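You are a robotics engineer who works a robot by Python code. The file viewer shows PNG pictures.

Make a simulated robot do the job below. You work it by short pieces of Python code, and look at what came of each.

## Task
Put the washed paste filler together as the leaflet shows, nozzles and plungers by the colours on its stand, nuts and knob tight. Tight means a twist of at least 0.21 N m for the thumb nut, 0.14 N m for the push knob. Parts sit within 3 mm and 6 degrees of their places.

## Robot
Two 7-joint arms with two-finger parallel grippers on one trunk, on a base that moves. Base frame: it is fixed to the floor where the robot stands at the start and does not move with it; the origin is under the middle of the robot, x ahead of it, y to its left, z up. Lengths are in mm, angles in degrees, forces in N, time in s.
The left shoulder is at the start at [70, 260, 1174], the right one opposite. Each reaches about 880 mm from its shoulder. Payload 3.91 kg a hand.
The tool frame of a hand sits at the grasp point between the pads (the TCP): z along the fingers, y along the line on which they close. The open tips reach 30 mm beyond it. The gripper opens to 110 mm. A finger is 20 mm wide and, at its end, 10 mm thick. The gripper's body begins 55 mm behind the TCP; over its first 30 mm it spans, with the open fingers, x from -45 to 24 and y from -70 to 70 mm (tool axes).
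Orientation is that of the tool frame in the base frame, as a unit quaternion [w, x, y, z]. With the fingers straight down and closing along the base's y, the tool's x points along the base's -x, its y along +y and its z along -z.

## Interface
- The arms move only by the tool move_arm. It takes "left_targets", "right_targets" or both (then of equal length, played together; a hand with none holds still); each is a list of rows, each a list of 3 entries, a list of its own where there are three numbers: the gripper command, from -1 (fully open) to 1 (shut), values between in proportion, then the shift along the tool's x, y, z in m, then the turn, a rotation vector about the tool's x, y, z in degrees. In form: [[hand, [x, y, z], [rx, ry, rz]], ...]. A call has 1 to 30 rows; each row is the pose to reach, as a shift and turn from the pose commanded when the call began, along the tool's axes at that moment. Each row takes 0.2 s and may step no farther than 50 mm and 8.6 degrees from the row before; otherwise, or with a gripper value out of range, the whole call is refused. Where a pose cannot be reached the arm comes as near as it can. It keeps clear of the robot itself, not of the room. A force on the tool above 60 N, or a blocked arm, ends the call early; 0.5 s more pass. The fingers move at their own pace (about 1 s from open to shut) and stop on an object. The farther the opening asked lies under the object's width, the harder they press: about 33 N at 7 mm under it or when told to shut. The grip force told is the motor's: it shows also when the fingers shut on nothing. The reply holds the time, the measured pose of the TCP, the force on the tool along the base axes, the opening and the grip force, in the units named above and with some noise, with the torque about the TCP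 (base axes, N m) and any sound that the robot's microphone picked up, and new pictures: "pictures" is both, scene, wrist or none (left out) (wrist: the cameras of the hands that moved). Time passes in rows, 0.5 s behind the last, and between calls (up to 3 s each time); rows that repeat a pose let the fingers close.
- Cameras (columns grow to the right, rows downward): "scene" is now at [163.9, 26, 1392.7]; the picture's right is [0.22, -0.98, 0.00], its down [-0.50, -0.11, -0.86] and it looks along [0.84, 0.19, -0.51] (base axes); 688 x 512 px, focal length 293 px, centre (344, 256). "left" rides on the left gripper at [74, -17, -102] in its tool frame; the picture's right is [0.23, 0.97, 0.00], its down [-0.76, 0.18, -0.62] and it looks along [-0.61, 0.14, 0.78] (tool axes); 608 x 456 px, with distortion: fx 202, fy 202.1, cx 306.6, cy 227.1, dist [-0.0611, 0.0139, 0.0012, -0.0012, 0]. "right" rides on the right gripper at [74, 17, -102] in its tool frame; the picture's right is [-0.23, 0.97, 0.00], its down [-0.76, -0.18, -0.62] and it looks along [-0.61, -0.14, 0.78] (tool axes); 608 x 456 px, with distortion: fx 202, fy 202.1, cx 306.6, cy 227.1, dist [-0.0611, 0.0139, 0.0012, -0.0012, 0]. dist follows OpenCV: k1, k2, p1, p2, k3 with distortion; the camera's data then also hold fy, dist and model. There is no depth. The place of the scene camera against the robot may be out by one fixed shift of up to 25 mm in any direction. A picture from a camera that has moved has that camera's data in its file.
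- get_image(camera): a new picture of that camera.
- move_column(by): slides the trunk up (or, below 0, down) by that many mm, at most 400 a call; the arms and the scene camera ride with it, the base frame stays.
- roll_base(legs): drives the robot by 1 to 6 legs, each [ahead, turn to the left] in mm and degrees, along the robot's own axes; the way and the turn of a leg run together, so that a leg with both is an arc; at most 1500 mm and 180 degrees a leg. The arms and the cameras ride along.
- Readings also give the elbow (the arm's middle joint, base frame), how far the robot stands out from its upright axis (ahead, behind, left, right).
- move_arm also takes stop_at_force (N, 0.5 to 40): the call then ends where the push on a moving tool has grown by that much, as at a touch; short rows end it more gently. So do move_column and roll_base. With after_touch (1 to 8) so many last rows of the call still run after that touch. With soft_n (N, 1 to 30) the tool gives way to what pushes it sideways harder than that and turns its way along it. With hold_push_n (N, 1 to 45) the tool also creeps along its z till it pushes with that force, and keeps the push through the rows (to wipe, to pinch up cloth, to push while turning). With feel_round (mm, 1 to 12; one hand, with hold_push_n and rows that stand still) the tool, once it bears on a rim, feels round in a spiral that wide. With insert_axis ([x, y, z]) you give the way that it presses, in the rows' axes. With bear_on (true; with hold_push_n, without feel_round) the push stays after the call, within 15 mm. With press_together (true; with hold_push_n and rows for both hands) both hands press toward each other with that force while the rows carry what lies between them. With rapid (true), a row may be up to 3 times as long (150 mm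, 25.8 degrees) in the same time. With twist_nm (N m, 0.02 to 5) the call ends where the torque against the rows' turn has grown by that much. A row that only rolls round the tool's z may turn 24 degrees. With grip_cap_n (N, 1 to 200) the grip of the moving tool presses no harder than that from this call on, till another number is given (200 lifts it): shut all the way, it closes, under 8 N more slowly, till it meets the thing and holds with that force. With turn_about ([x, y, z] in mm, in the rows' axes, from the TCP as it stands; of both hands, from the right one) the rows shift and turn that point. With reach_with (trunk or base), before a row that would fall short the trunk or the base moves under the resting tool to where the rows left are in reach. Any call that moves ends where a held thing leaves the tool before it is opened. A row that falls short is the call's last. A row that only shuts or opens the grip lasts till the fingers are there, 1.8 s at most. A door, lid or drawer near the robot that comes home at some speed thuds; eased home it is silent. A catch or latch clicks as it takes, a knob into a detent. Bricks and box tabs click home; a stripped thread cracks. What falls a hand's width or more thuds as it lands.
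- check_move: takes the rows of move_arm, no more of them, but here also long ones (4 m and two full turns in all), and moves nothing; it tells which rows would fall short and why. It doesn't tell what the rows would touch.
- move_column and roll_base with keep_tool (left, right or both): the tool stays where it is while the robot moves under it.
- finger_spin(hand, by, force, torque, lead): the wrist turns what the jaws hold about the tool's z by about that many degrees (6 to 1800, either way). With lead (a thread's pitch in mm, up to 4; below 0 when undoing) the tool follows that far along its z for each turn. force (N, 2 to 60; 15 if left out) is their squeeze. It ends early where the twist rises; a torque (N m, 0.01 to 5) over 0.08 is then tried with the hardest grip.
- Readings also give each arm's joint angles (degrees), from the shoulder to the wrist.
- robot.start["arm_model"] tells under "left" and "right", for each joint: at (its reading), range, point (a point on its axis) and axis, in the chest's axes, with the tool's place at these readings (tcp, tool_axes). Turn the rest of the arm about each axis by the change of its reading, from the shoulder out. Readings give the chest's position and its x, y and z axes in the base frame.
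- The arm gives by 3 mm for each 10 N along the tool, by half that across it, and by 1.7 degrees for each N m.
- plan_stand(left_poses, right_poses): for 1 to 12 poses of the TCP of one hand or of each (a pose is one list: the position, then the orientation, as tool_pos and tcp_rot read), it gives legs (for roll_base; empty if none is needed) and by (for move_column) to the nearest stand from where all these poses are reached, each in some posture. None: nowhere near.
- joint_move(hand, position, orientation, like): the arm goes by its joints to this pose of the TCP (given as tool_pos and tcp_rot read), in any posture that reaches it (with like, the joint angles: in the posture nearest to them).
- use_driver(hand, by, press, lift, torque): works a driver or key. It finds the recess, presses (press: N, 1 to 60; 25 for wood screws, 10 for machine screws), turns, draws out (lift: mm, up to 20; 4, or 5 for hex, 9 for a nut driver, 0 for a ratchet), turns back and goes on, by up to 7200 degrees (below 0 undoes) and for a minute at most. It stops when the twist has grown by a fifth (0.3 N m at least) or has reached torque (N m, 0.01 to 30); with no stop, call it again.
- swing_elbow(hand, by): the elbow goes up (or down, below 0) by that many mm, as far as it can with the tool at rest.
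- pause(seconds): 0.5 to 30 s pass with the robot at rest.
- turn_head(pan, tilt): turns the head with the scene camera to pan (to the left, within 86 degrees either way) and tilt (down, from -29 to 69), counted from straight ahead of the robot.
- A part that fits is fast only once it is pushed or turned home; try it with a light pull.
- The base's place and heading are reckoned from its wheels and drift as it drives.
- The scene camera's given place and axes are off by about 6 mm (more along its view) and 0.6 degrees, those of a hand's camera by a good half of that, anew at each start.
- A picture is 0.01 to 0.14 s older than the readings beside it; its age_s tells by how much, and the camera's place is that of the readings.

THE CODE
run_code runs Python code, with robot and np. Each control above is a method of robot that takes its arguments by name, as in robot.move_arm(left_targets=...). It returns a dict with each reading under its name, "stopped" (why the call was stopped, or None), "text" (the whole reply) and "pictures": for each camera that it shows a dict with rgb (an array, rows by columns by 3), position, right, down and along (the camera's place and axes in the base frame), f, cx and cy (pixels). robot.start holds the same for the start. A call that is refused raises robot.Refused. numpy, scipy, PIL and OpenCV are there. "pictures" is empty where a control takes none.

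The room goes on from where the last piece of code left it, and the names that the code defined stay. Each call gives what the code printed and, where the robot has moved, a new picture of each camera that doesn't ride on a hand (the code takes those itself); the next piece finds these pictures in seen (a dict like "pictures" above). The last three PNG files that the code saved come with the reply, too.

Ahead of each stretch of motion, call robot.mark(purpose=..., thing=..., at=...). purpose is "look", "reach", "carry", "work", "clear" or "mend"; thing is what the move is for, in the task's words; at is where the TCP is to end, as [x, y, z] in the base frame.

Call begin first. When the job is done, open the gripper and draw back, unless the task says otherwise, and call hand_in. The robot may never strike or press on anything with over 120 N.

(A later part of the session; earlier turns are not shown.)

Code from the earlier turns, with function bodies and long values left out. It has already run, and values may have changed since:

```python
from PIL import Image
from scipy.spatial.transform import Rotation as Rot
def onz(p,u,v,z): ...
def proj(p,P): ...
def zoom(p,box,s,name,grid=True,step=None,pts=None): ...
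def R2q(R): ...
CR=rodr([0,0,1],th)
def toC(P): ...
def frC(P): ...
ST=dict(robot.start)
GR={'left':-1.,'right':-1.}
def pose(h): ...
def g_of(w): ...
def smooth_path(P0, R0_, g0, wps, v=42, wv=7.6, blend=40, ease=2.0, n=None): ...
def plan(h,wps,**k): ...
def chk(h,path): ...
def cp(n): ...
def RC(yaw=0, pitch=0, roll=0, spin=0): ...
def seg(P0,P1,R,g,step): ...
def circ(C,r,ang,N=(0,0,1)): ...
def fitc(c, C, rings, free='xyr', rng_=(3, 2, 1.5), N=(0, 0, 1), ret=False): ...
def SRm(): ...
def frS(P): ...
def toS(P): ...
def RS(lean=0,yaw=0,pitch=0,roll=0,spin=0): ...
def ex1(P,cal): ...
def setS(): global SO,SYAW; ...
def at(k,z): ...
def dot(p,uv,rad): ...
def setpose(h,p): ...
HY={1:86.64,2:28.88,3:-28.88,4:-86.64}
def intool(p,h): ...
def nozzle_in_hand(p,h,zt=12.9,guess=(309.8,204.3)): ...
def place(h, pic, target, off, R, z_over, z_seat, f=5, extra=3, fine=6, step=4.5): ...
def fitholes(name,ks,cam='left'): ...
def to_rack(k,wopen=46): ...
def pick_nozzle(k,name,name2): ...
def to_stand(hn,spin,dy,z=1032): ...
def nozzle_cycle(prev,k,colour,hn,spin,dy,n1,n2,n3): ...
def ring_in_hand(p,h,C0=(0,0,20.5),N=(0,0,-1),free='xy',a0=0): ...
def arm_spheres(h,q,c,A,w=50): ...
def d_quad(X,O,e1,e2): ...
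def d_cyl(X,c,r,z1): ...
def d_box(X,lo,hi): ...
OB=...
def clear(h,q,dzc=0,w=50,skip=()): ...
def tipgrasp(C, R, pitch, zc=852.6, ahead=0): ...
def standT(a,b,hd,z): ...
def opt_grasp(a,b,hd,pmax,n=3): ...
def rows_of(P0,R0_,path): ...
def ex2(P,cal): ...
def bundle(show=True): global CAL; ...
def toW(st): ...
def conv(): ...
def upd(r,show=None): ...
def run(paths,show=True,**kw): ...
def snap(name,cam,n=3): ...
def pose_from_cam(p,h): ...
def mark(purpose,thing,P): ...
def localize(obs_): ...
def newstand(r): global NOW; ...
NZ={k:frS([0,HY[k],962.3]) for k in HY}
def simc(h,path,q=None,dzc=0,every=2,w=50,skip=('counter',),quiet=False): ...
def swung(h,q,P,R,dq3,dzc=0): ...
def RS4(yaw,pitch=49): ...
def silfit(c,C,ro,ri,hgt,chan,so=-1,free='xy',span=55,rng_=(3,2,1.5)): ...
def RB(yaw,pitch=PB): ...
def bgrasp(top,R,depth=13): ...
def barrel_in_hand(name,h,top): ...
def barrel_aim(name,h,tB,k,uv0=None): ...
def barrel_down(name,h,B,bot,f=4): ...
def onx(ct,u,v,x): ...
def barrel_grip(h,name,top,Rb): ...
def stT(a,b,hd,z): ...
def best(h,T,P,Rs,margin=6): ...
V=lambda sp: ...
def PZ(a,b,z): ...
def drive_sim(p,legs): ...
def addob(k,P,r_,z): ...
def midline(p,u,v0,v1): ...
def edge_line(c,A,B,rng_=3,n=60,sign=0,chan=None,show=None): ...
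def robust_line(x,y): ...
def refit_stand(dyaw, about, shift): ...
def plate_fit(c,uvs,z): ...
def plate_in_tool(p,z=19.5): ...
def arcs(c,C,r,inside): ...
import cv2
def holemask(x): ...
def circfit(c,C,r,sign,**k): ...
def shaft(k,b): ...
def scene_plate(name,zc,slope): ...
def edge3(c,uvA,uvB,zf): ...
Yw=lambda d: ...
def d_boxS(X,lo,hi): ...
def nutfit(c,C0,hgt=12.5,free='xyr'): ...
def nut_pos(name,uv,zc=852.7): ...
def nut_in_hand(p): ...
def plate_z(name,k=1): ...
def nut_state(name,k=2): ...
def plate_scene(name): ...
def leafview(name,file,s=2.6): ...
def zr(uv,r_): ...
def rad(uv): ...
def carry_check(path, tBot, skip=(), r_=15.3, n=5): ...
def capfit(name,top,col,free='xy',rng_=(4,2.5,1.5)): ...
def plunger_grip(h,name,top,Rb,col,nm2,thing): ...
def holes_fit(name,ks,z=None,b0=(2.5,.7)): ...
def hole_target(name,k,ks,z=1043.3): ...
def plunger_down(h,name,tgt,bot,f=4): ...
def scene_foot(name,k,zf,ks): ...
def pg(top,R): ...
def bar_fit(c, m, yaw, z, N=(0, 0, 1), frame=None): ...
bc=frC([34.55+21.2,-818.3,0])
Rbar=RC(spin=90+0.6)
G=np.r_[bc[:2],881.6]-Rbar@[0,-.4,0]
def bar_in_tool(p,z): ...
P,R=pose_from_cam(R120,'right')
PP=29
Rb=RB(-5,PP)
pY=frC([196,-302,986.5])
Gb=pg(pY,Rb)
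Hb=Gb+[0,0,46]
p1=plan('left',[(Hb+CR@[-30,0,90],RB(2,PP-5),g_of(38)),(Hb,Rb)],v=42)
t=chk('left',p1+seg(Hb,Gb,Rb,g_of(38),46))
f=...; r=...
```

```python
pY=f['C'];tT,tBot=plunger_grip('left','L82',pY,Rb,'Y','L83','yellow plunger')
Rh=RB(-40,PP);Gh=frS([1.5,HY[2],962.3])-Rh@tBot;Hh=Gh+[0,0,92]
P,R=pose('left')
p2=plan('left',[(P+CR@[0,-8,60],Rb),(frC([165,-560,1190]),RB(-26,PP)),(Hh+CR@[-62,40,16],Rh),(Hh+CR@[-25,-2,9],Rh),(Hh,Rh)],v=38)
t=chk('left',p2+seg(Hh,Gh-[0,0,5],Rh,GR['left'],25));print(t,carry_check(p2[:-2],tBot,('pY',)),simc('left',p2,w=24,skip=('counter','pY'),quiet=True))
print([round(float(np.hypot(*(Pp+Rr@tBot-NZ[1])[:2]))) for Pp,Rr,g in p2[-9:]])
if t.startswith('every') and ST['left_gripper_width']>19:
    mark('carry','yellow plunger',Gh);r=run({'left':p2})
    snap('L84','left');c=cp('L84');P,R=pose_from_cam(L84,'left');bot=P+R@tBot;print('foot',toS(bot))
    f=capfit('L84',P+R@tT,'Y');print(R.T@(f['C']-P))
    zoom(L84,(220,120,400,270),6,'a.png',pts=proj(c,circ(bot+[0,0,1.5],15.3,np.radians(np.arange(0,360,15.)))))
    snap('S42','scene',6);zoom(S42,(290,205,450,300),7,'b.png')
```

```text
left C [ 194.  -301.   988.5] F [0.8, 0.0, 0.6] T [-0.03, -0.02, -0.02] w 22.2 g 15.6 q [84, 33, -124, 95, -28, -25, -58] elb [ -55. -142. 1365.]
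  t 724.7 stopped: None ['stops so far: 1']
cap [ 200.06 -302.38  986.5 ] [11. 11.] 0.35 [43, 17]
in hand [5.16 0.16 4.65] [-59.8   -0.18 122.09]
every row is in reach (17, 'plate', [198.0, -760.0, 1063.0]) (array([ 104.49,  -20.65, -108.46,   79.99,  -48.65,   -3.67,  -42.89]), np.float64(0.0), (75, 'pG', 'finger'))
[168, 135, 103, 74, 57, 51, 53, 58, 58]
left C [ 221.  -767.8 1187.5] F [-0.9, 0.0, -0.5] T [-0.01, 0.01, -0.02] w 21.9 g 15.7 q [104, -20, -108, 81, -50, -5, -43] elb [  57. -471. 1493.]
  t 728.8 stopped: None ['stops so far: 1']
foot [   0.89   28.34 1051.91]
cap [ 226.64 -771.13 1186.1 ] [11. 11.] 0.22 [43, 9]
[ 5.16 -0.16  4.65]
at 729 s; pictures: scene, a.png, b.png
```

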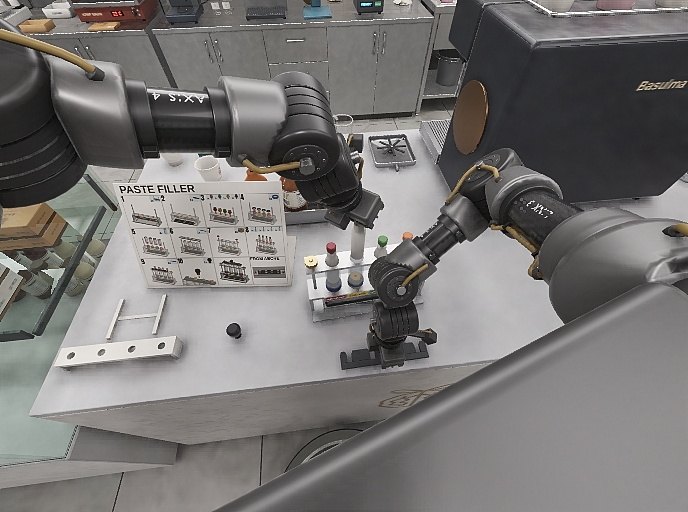

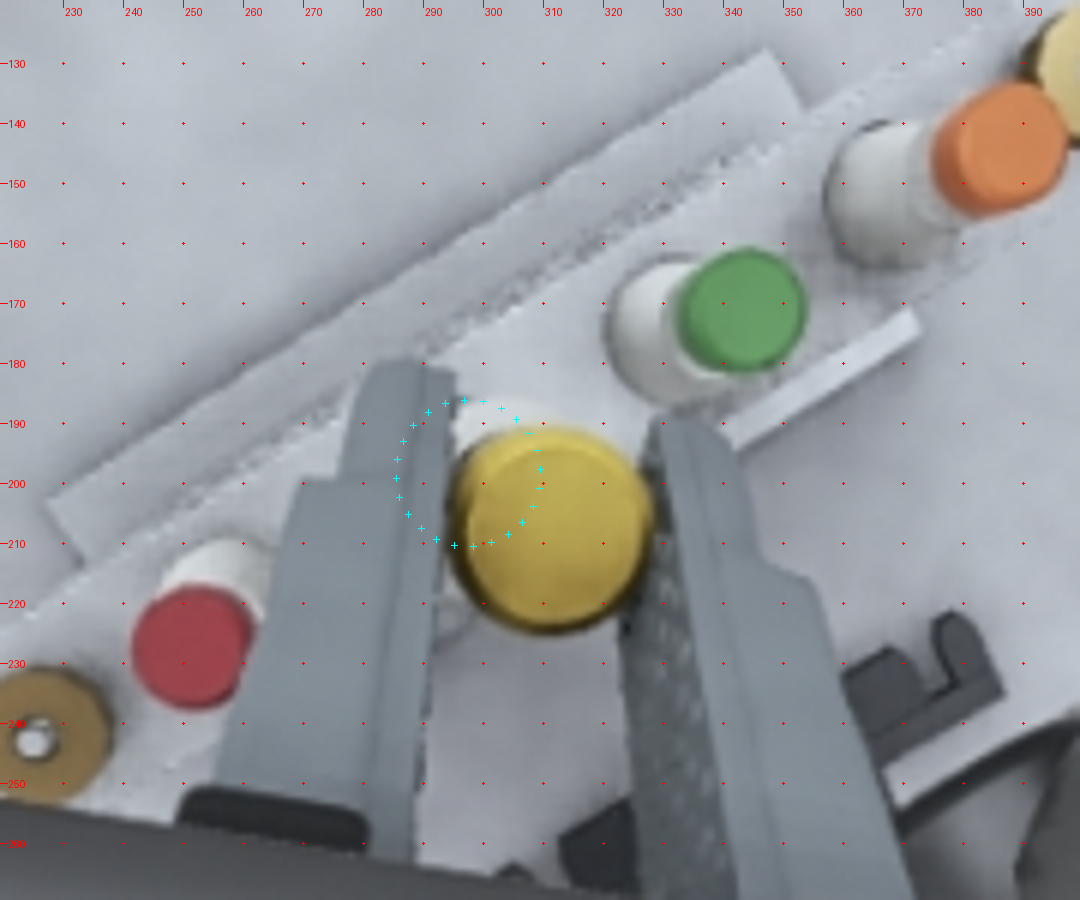

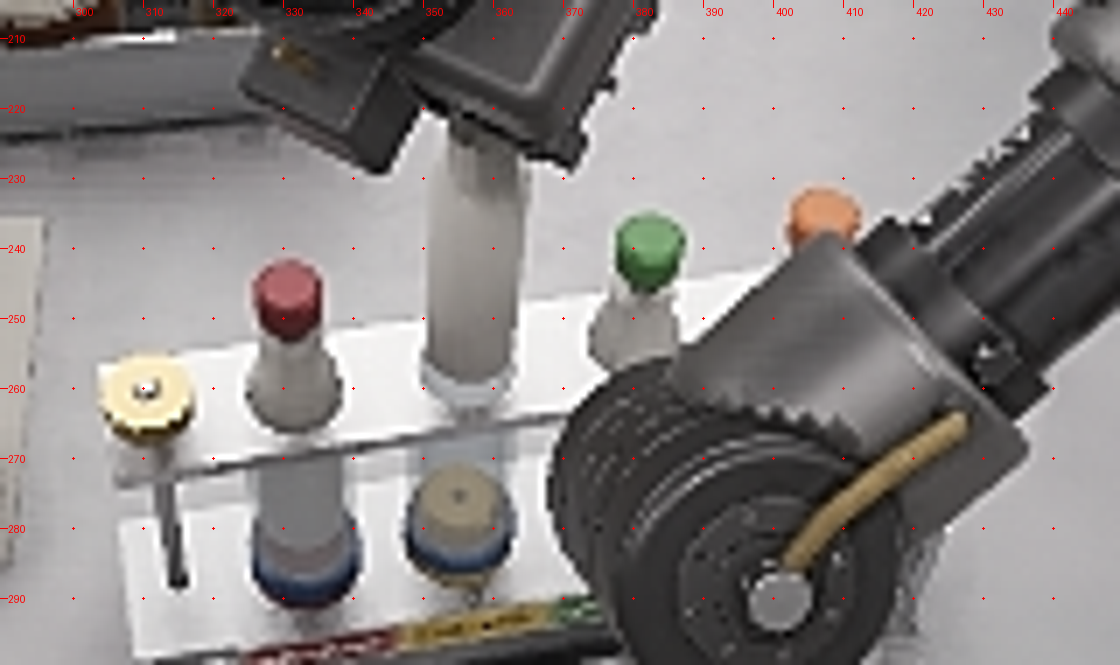

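```python
fr=capfit('L84',onz(c,251.3,227.3,1096.5),'R');fg=capfit('L84',onz(c,344,171,1096.5),'G');fo=capfit('L84',onz(c,388,143,1096.5),'O')
print(toS(fr['C']),toS(fg['C']),toS(fo['C']),toS(onz(c,225.3,242.7,1058.5)))
d=np.array(c['position'])-fg['C'];a0=np.degrees(np.arctan2(d[1],d[0]))
h3=fitc(c,np.r_[fg['C'][:2],1042],[dict(r=16.22,chan=[1,1,1],sign=1,ang=np.arange(-100,101,4.)+a0)],free='xy',rng_=(2.5,1.5));print('hole3',toS(h3['C']),h3['mad'])
s=cp('S42');s1=cp('S41');h2=fitc(s1,frS([7,HY[2],1042]),[dict(r=16.25,chan=[1,1,1],sign=1)],free='xy',rng_=(3,2,1.5,1.2))
sh=dot(S42,(234,330),5)-dot(S41,(234,330),5);t_=onz(s,*(h2['uv']+sh),1042);t_[2]=bot[2]
d=np.array(s['position'])-t_;a0=np.degrees(np.arctan2(d[1],d[0]))
ff=fitc(s,t_,[dict(r=15,chan=[1,1,1],sign=1,ang=np.arange(-85,86,5.)+a0)],free='xy',rng_=(2,1.5,1.2));print(sh,'scene foot-hole',(SRm().T@(ff['C']-t_)).round(1))
```

```text
cap [ 226.53 -712.28 1096.5 ] [11. 11.] 0.15 [43, 15]
cap [ 231.66 -827.15 1096.5 ] [11. 11.] 0.29 [43, 29]
cap [ 235.48 -884.74 1096.5 ] [11. 11.] 0.33 [43, 43]
[   3.12   87.44 1096.5 ] [   1.09  -27.52 1096.5 ] [   1.32  -85.24 1096.5 ] [   3.45  134.26 1058.5 ]
hole3 [   3.03  -27.1  1042.  ] 0.17600968948474144
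[ 1.53 -1.21] scene foot-hole [-2.1  3.3  0. ]
at 729 s; pictures: none, as the robot has not moved
```

```python
def shift_between(p,q,box):
    x0,y0,x1,y1=box;a=p['rgb'].astype(np.float32).mean(2)[y0:y1,x0:x1];b=q['rgb'].astype(np.float32).mean(2)[y0:y1,x0:x1]
    W_=np.eye(2,3,dtype=np.float32);_,W_=cv2.findTransformECC(a,b,W_,cv2.MOTION_TRANSLATION,(3,100,1e-6),None,3);return W_[:,2]
sh=shift_between(S41,S42,(300,240,345,295));t_=onz(s,*(h2['uv']+sh),1042);t_[2]=bot[2]
ff=fitc(s,t_,[dict(r=15,chan=[1,1,1],sign=1,ang=np.arange(-85,86,5.)+a0)],free='xy',rng_=(2,1.5,1.2));e=SRm().T@(ff['C']-t_);print(sh,'scene foot-hole',e.round(1))
if abs(e[1]-0.7+1.7)<1.6:
    tgt=bot+SRm()@[1.5,1.6,0]
    r=plunger_down('left','L84',tgt,bot)
    snap('L85','left');zoom(L85,(150,80,450,280),3.8,'a.png')
```

```text
[0.11 0.15] scene foot-hole [ 1.2 -0.8  0. ]
left C [ 221.1 -765.  1098.5] F [1.3, 0.9, -2.0] T [0.03, -0.09, 0.03] w 21.9 g 15.5 q [92, -22, -114, 76, -45, -12, -49] elb [  64. -473. 1424.]
  t 734.9 stopped: stopped in row 28 (left hand): the force on the tool changed by as much as was asked; the commanded pose now lies on the row's line, as far along as t ['stops so far: 1']
foot at z 962.8
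at 735 s; pictures: scene, a.png
```

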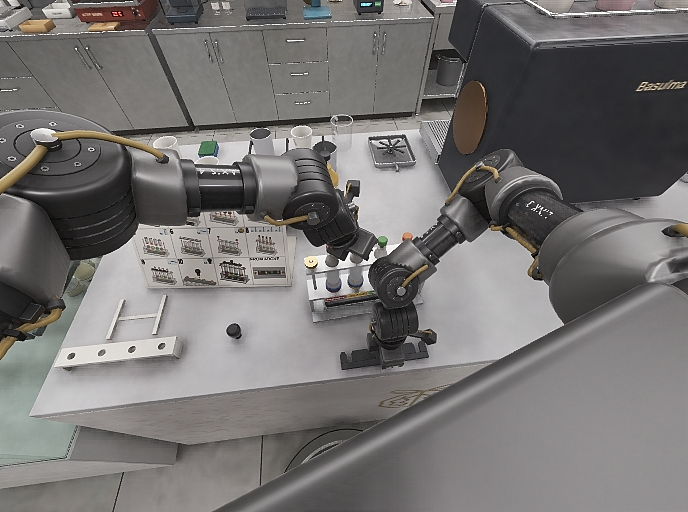

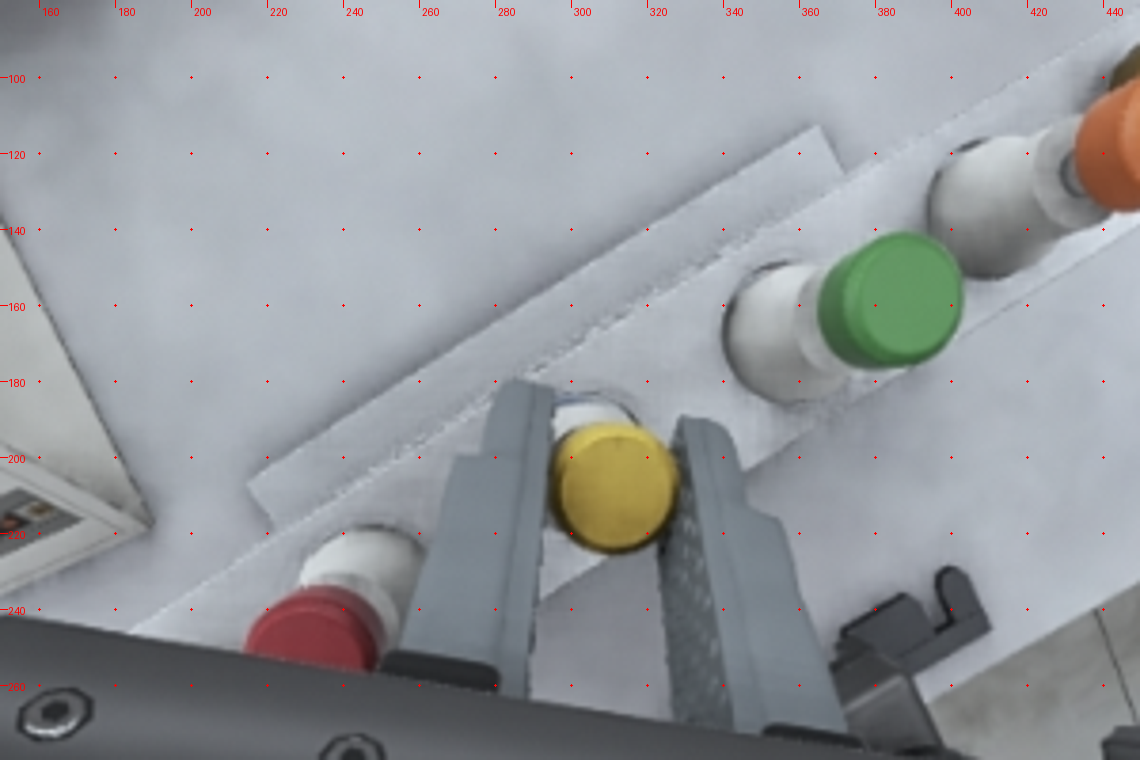

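```python
import inspect
snap('S130','scene');snap('L130','left');snap('R130','right')
Image.fromarray(S130['rgb'].astype(np.uint8)).resize((1376,1024),Image.BICUBIC).save('a.png')
Image.fromarray(L130['rgb'].astype(np.uint8)).resize((1216,912),Image.BICUBIC).save('b.png')
Image.fromarray(R130['rgb'].astype(np.uint8)).resize((1216,912),Image.BICUBIC).save('c.png')
for h in GR: print(h,toC(pose(h)[0]).round(1),ST[h+'_joint angles'],ST[h+'_gripper_width'])
print(toC(frS([0,0,0])), [toC(frS([0,HY[i],0])).round(1) for i in HY])
```

```text
left [ 221.1 -765.  1098.5] [92.2, -21.5, -113.6, 76.0, -44.9, -12.1, -49.3] 21.9
right [  55.9 -817.1  880.7] [65.4, 31.2, -124.7, 114.1, -51.6, -37.3, 92.4] 41.4
[ 228.86 -799.75    0.  ] [array([ 223.5, -713.3,    0. ]), array([ 227.1, -770.9,    0. ]), array([ 230.7, -828.6,    0. ]), array([ 234.3, -886.2,    0. ])]
at 735 s; pictures: a.png, b.png, c.png
```

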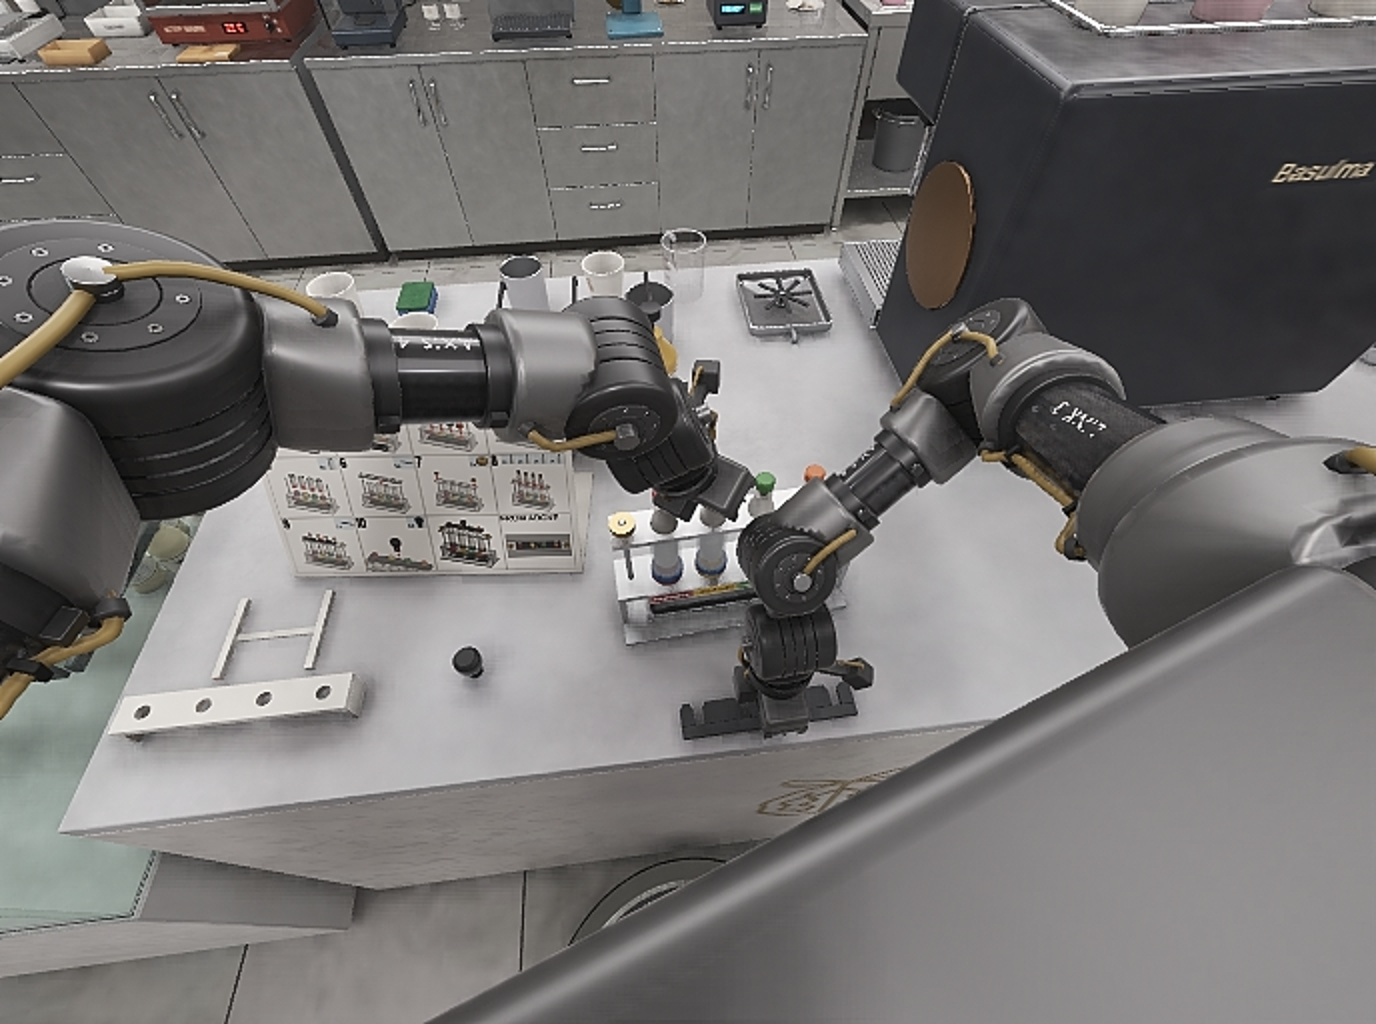

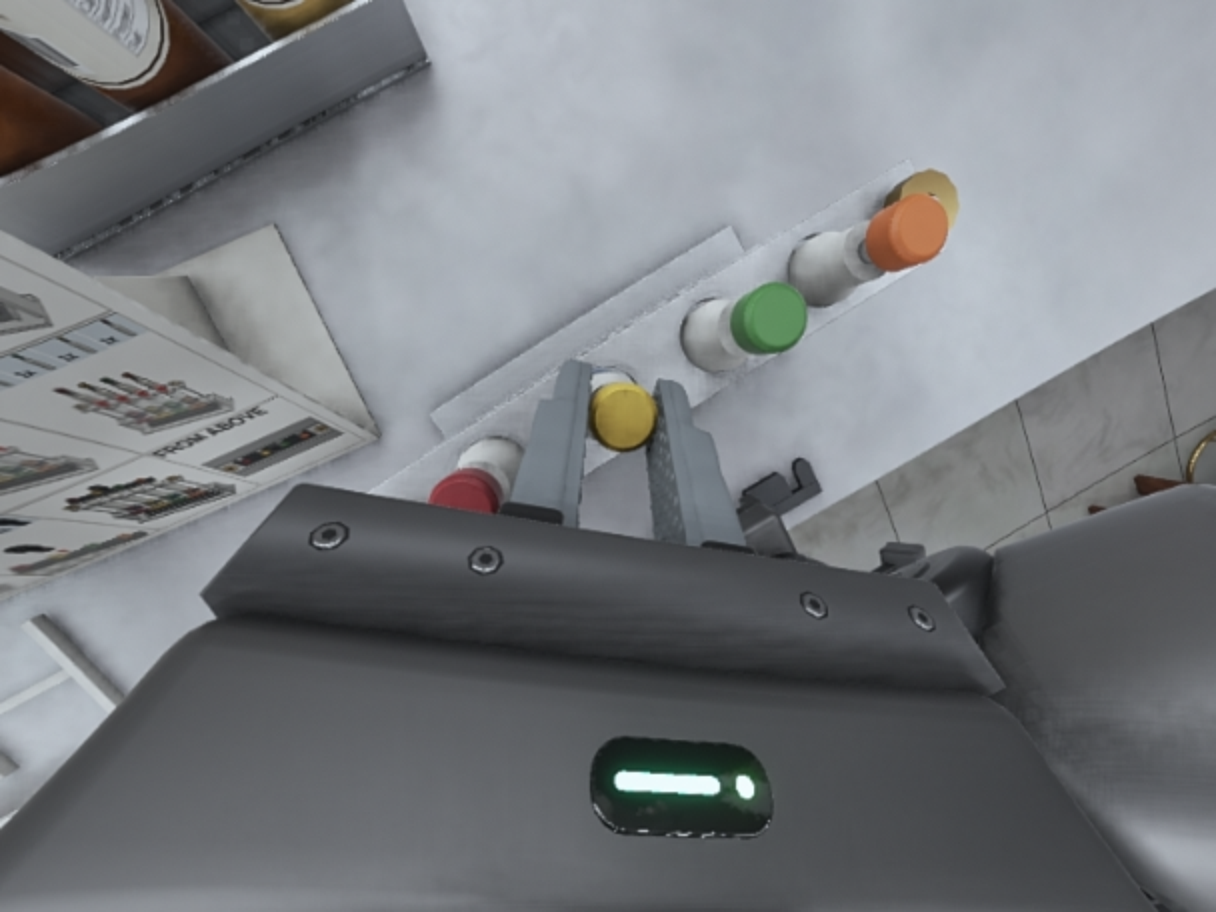

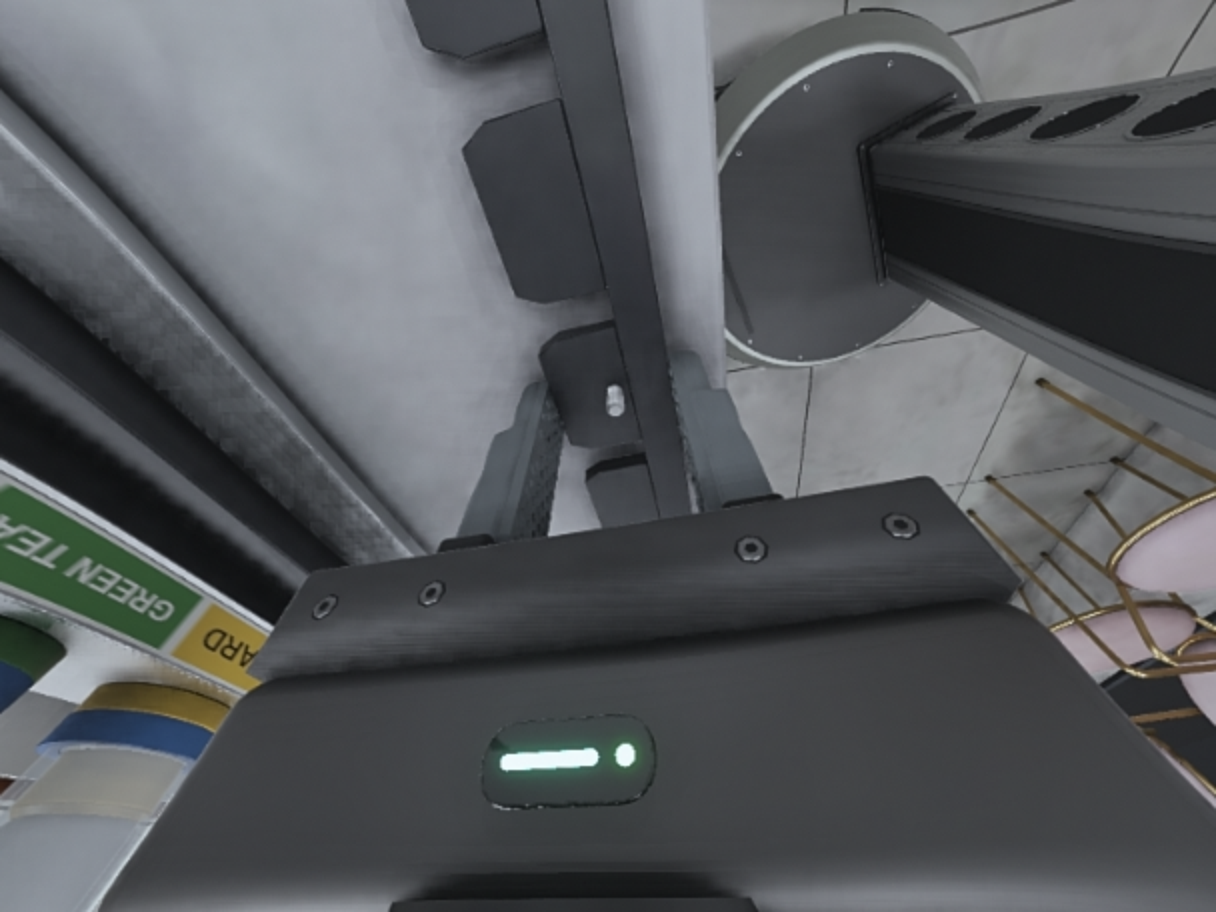

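```python
addob('pY',frS([0.9,HY[2],0]),15.3,(1042,1097)) if False else None
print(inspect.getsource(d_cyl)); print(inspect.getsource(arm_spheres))
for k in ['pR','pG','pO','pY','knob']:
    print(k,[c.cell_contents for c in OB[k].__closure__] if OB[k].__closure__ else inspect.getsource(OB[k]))
PL,RL=pose('left')
wl=[(PL+[0,0,62],None,g_of(32)),(frC([130,-560,1230]),RB(-15,22),g_of(32)),(frC([26,-297,1260]),RB(17,10),g_of(32))]
pl=smooth_path(PL,RL,g_of(32),wl,v=42)
print(len(pl),chk('left',pl)); print(simc('left',pl,w=32,every=2,skip=('counter',)))
```

```text
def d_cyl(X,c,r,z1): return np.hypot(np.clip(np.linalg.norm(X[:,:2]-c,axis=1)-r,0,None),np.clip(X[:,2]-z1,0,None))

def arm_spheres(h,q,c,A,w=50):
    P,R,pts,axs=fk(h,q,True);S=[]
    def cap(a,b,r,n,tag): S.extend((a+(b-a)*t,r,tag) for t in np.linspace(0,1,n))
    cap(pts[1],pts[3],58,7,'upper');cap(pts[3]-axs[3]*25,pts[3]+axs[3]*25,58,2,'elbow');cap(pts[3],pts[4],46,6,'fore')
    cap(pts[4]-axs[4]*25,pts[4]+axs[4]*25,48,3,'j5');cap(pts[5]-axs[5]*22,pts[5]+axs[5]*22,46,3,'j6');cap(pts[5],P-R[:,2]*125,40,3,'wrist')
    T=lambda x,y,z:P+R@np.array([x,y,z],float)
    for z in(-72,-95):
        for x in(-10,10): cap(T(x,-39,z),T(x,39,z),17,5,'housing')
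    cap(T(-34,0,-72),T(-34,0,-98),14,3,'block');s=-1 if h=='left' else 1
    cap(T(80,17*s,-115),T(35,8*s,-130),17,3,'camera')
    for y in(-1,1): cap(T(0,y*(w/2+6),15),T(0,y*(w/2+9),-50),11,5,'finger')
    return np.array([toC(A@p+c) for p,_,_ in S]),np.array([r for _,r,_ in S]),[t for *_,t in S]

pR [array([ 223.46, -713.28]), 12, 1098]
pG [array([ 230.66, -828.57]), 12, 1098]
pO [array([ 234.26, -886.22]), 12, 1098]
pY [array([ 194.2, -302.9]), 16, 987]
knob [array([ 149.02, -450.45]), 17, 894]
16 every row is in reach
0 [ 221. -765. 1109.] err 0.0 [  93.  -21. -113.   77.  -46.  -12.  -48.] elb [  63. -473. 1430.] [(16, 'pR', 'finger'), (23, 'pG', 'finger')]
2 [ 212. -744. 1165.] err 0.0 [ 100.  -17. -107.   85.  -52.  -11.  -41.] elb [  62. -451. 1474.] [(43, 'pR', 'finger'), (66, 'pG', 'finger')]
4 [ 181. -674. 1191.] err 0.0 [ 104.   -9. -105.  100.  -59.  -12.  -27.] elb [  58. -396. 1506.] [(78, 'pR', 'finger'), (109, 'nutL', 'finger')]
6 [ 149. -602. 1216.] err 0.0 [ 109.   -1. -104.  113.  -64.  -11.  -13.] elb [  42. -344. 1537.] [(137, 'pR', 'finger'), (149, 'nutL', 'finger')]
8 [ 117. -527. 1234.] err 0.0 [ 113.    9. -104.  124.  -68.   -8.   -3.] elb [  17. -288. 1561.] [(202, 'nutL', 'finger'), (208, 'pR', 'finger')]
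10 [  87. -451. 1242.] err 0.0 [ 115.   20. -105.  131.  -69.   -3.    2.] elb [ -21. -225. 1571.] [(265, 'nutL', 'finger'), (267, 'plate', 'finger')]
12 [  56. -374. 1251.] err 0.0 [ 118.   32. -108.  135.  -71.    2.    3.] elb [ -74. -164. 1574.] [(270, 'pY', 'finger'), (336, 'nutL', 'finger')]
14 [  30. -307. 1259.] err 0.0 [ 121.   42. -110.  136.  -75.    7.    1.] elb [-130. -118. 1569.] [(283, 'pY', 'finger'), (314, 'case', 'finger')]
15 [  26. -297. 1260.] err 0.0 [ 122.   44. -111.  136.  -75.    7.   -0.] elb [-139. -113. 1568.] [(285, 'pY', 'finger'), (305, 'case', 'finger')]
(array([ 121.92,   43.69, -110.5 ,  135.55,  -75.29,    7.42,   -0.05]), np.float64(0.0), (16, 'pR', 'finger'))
at 735 s; pictures: scene
```

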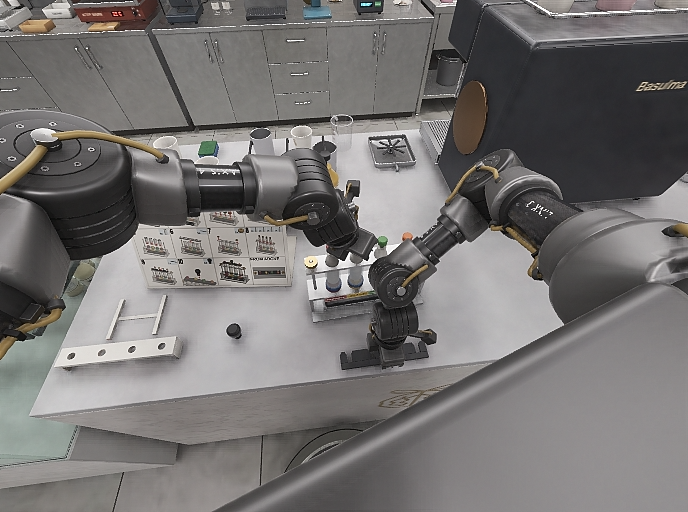

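```python
mark('clear','yellow plunger',frC([26,-297,1260]))
r=run({'left':[(PL,RL,g_of(32))]*2},show=True)
if abs(r['left_gripper_width']-32)<3:
    r=run({'left':pl},show=True)
addob('pY',frS([0.9,HY[2],0]),12,1098)
snap('S131','scene');snap('R131','right')
zoom(S131,(280,200,460,390),6,'a.png',grid=False)
print(bar_in_tool(R131,22.3))
PR,RR=pose('right')
Ppre=frS([-58,1.2,1103.5]);Rpre=RS(spin=90,yaw=-0.3)
print(toC(Ppre), np.degrees(Rot.from_matrix(RR.T@Rpre).as_rotvec()))
wr=[(PR+[0,0,40],None),(frC([105,-810,1030]),Rpre),(frS([-95,1.2,1103.5]),Rpre),(Ppre,Rpre)]
pr=plan('right',wr,v=36)
print(len(pr),chk('right',pr)); print(simc('right',pr,w=42,every=1))
```

```text
left C [ 221.9 -765.2 1098.2] F [-0.6, 0.4, -0.4] T [-0.03, -0.02, -0.02] w 32.0 g 0.1 q [92, -22, -114, 76, -45, -12, -49] elb [  64. -473. 1424.]
  t 735.9 stopped: None ['stops so far: 1']
left C [  26.9 -296.  1261.8] F [0.1, -0.7, -0.9] T [-0.01, 0.01, 0.05] w 32.0 g 0.1 q [126, 42, -117, 135, -70, 8, -1] elb [-141. -120. 1585.]
  t 739.6 stopped: None ['stops so far: 1']
{'front': (np.float64(20.63), np.float64(0.07), np.float64(0.05), 40), 'toothR': (np.float64(-21.64), np.float64(0.1), np.float64(0.02), 40), 's4L': (np.float64(83.28), np.float64(0.22), np.float64(0.02), 37), 's3R': (np.float64(35.73), np.float64(-12.05), np.float64(0.34), 40), 's2R': (np.float64(-22.45), np.float64(1.53), np.float64(0.14), 40)}
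[ 170.9  -802.17 1103.5 ] [ 0.3   0.21 -2.36]
10 every row is in reach
0 [  55. -817.  889.] err 0.0 [  66.   31. -125.  115.  -53.  -37.   94.] elb [ 179. -994. 1271.] [(53, 'pG', 'j5'), (56, 'pY', 'j5')]
1 [  58. -816.  915.] err 0.0 [  70.   32. -124.  120.  -56.  -36.   98.] elb [ 186. -993. 1289.] [(62, 'pG', 'j5'), (63, 'pY', 'j5')]
2 [  68. -815.  947.] err 0.0 [  74.   32. -124.  124.  -60.  -33.  102.] elb [ 196. -991. 1316.] [(79, 'pY', 'j5'), (80, 'pG', 'j5')]
3 [  82. -813.  979.] err 0.0 [  79.   33. -123.  127.  -62.  -30.  104.] elb [ 203. -992. 1344.] [(69, 'plate', 'housing'), (75, 'b4', 'housing')]
4 [  96. -811. 1010.] err 0.0 [  84.   33. -122.  129.  -64.  -25.  106.] elb [ 208. -995. 1374.] [(65, 'plate', 'housing'), (67, 'pG', 'housing')]
5 [ 109. -809. 1042.] err 0.0 [  89.   34. -120.  131.  -66.  -20.  107.] elb [ 210. -999. 1403.] [(55, 'pG', 'housing'), (57, 'pY', 'housing')]
6 [ 123. -807. 1073.] err 0.0 [  94.   35. -119.  132.  -68.  -15.  107.] elb [  209. -1004.  1431.] [(48, 'plate', 'finger'), (57, 'pG', 'housing')]
7 [ 142. -804. 1096.] err 0.0 [  98.   36. -117.  130.  -68.  -10.  105.] elb [  206. -1010.  1452.] [(43, 'pG', 'finger'), (43, 'plate', 'finger')]
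8 [ 162. -803. 1104.] err 0.0 [  99.   37. -117.  127.  -68.   -7.  101.] elb [  204. -1015.  1459.] [(26, 'pY', 'finger'), (27, 'pG', 'finger')]
9 [ 171. -802. 1104.] err 0.0 [  99.   37. -117.  125.  -68.   -6.   99.] elb [  204. -1016.  1459.] [(19, 'pY', 'finger'), (20, 'pG', 'finger')]
(array([  99.13,   36.68, -116.83,  124.98,  -68.24,   -5.91,   99.2 ]), np.float64(0.0), (19, 'pY', 'finger'))
at 740 s; pictures: scene, a.png
```

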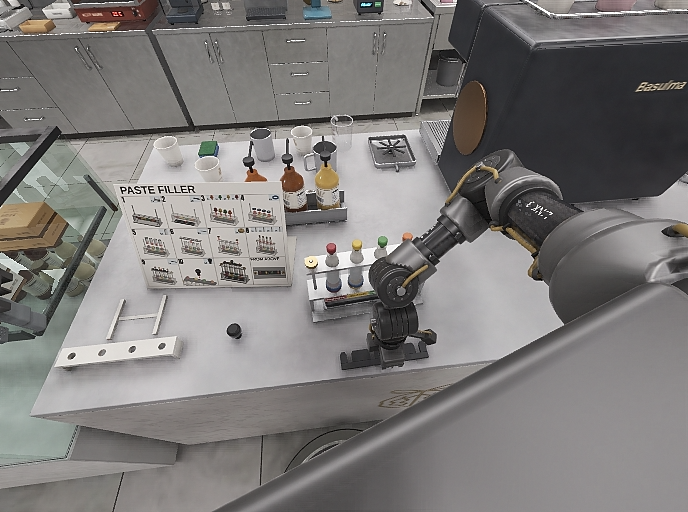

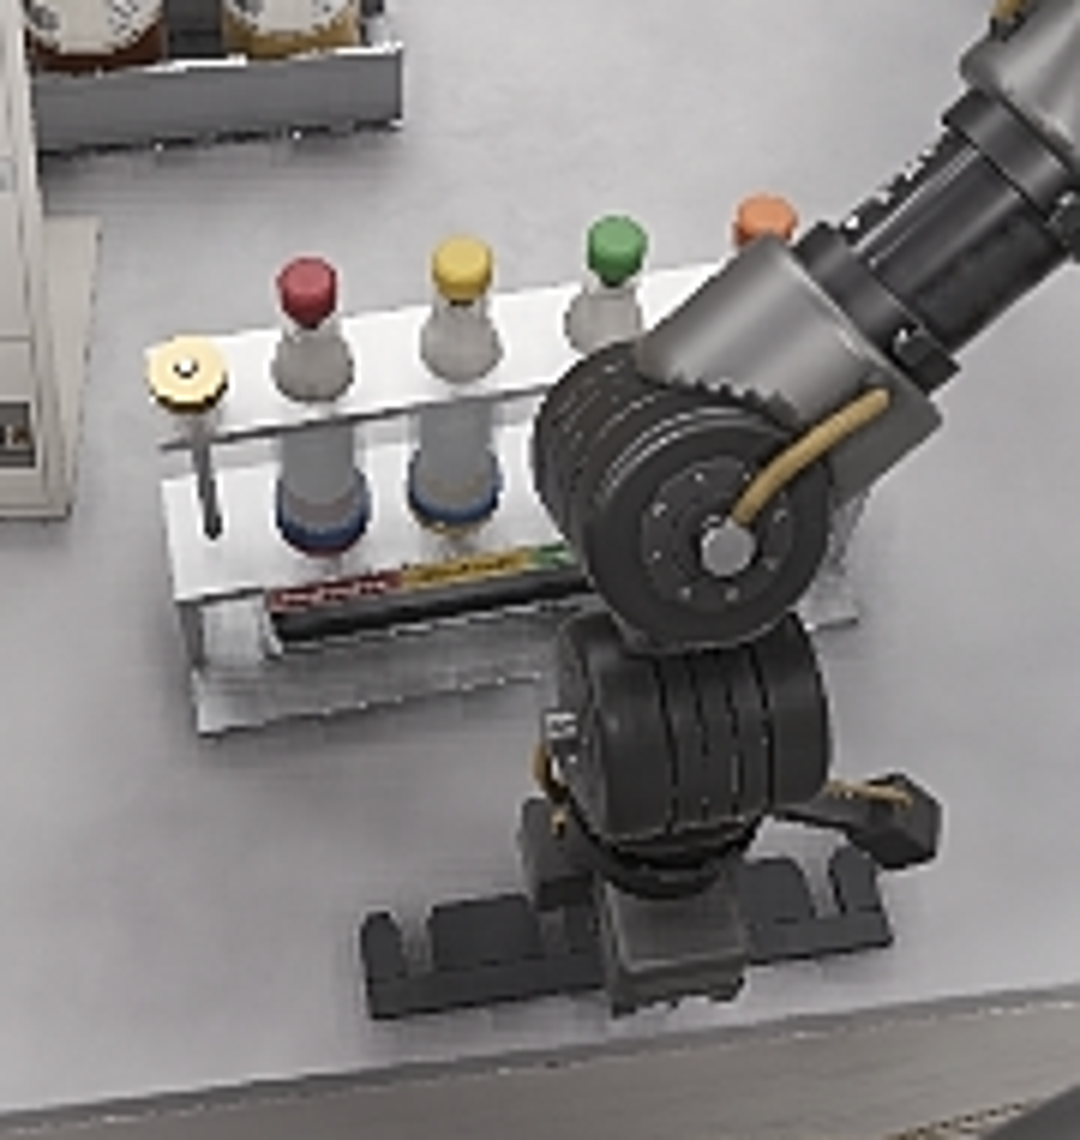

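```python
Ppre=frS([-52,2.5,1103.5])
wr=[(PR+[0,0,40],None),(frC([105,-810,1030]),Rpre),(frS([-92,2.5,1103.5]),Rpre),(Ppre,Rpre)]
pr=plan('right',wr,v=32)
mark('carry','push bar',frS([0,2.5,1101]))
r=run({'right':pr})
snap('R132','right',4);snap('S132','scene')
print(toS(pose_from_cam(R132,'right')[0]).round(2))
Image.fromarray(R132['rgb'].astype(np.uint8)).resize((1216,912),Image.BICUBIC).save('a.png')
zoom(R132,(180,40,400,280),5,'b.png')
print(bar_in_tool(R132,22.3))
```

```text
right C [ 177.5 -800.  1104.8] F [-0.6, -0.4, -1.6] T [-0.03, 0.01, 0.0] w 41.4 g 33.0 q [99, 37, -115, 124, -70, -5, 98] elb [  204. -1018.  1456.]
  t 742.3 stopped: None ['stops so far: 1']
[ -51.67    3.04 1104.7 ]
{'front': (np.float64(20.6), np.float64(0.08), np.float64(0.04), 40), 'toothR': (np.float64(-21.64), np.float64(0.52), np.float64(0.03), 39), 's4L': (np.float64(83.24), np.float64(0.21), np.float64(0.03), 39), 's3R': (np.float64(36.63), np.float64(-0.12), np.float64(0.05), 40), 's2R': (np.float64(-21.88), np.float64(0.46), np.float64(0.09), 40)}
at 742 s; pictures: scene, a.png, b.png
```

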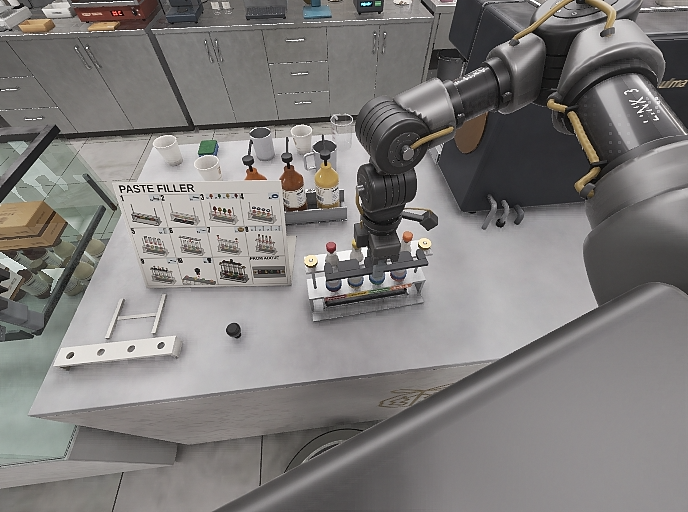

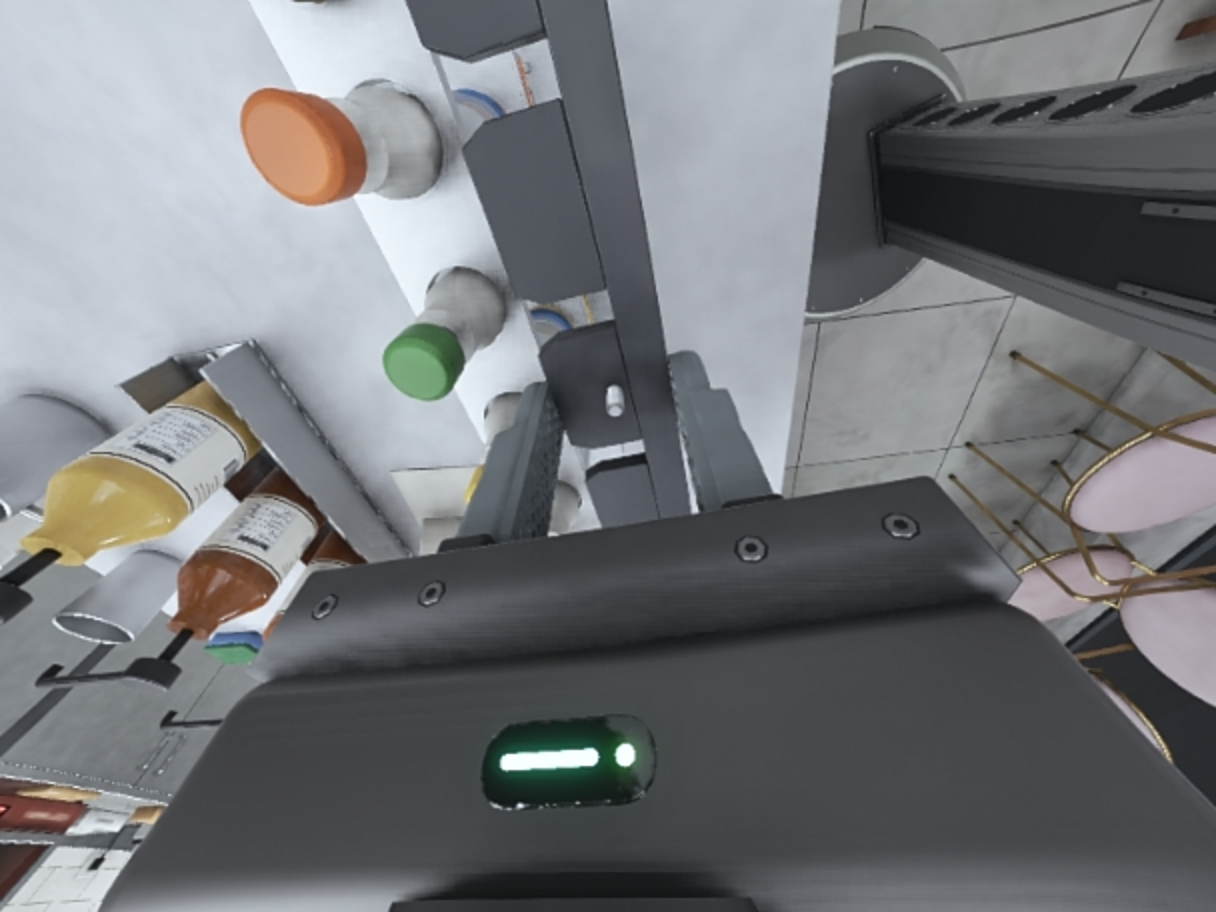

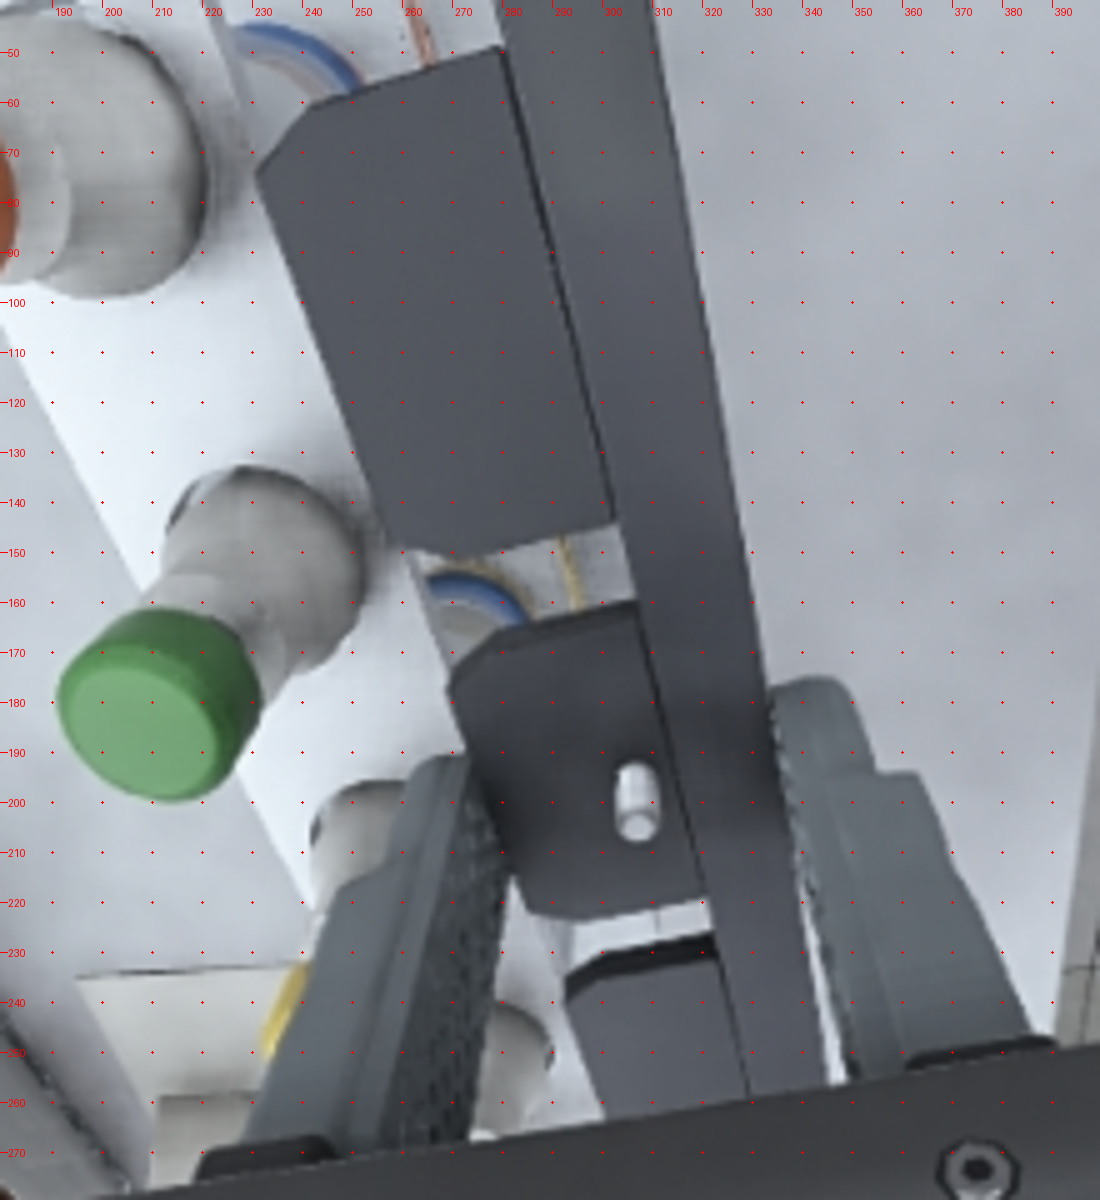

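```python
P,R=pose_from_cam(R132,'right')
print('tilt',np.degrees(Rot.from_matrix(Rpre.T@R).as_rotvec()).round(2))
res={}
for i,col in((3,'G'),(4,'O')):
    for free in('xy','xyz'):
        f=capfit('R132',frS([1.5,HY[i]+1.2,1096.5]),col,free=free)
        print(i,free,'S',toS(f['C']).round(2),'tool',(R.T@(f['C']-P)).round(2));res[i,free]=f
zoom(R132,(110,30,260,210),6,'a.png',pts=np.vstack([res[3,'xyz']['out'],res[4,'xyz']['out']]))
snap('S132','scene',6)
zoom(S132,(295,220,445,330),8,'b.png',grid=False)
```

```text
tilt [ 0.32 -0.08  0.02]
cap [ 234.62 -826.38 1096.5 ] [11. 11.] 0.22 [43, 36]
3 xy S [   4.09  -26.93 1096.5 ] tool [ 29.67 -55.88   8.47]
cap [ 236.05 -825.65 1094.34] [11. 11.] 0.07 [43, 37]
3 xyz S [   5.56  -26.3  1094.34] tool [ 29.03 -57.33  10.64]
cap [ 237.82 -884.61 1096.5 ] [11. 11.] 0.27 [43, 43]
4 xy S [   3.65  -85.26 1096.5 ] tool [ 88.   -55.77   8.39]
cap [ 238.62 -884.78 1095.28] [11. 11.] 0.05 [43, 43]
4 xyz S [   4.45  -85.47 1095.28] tool [ 88.21 -56.55   9.62]
at 742 s; pictures: a.png, b.png
```

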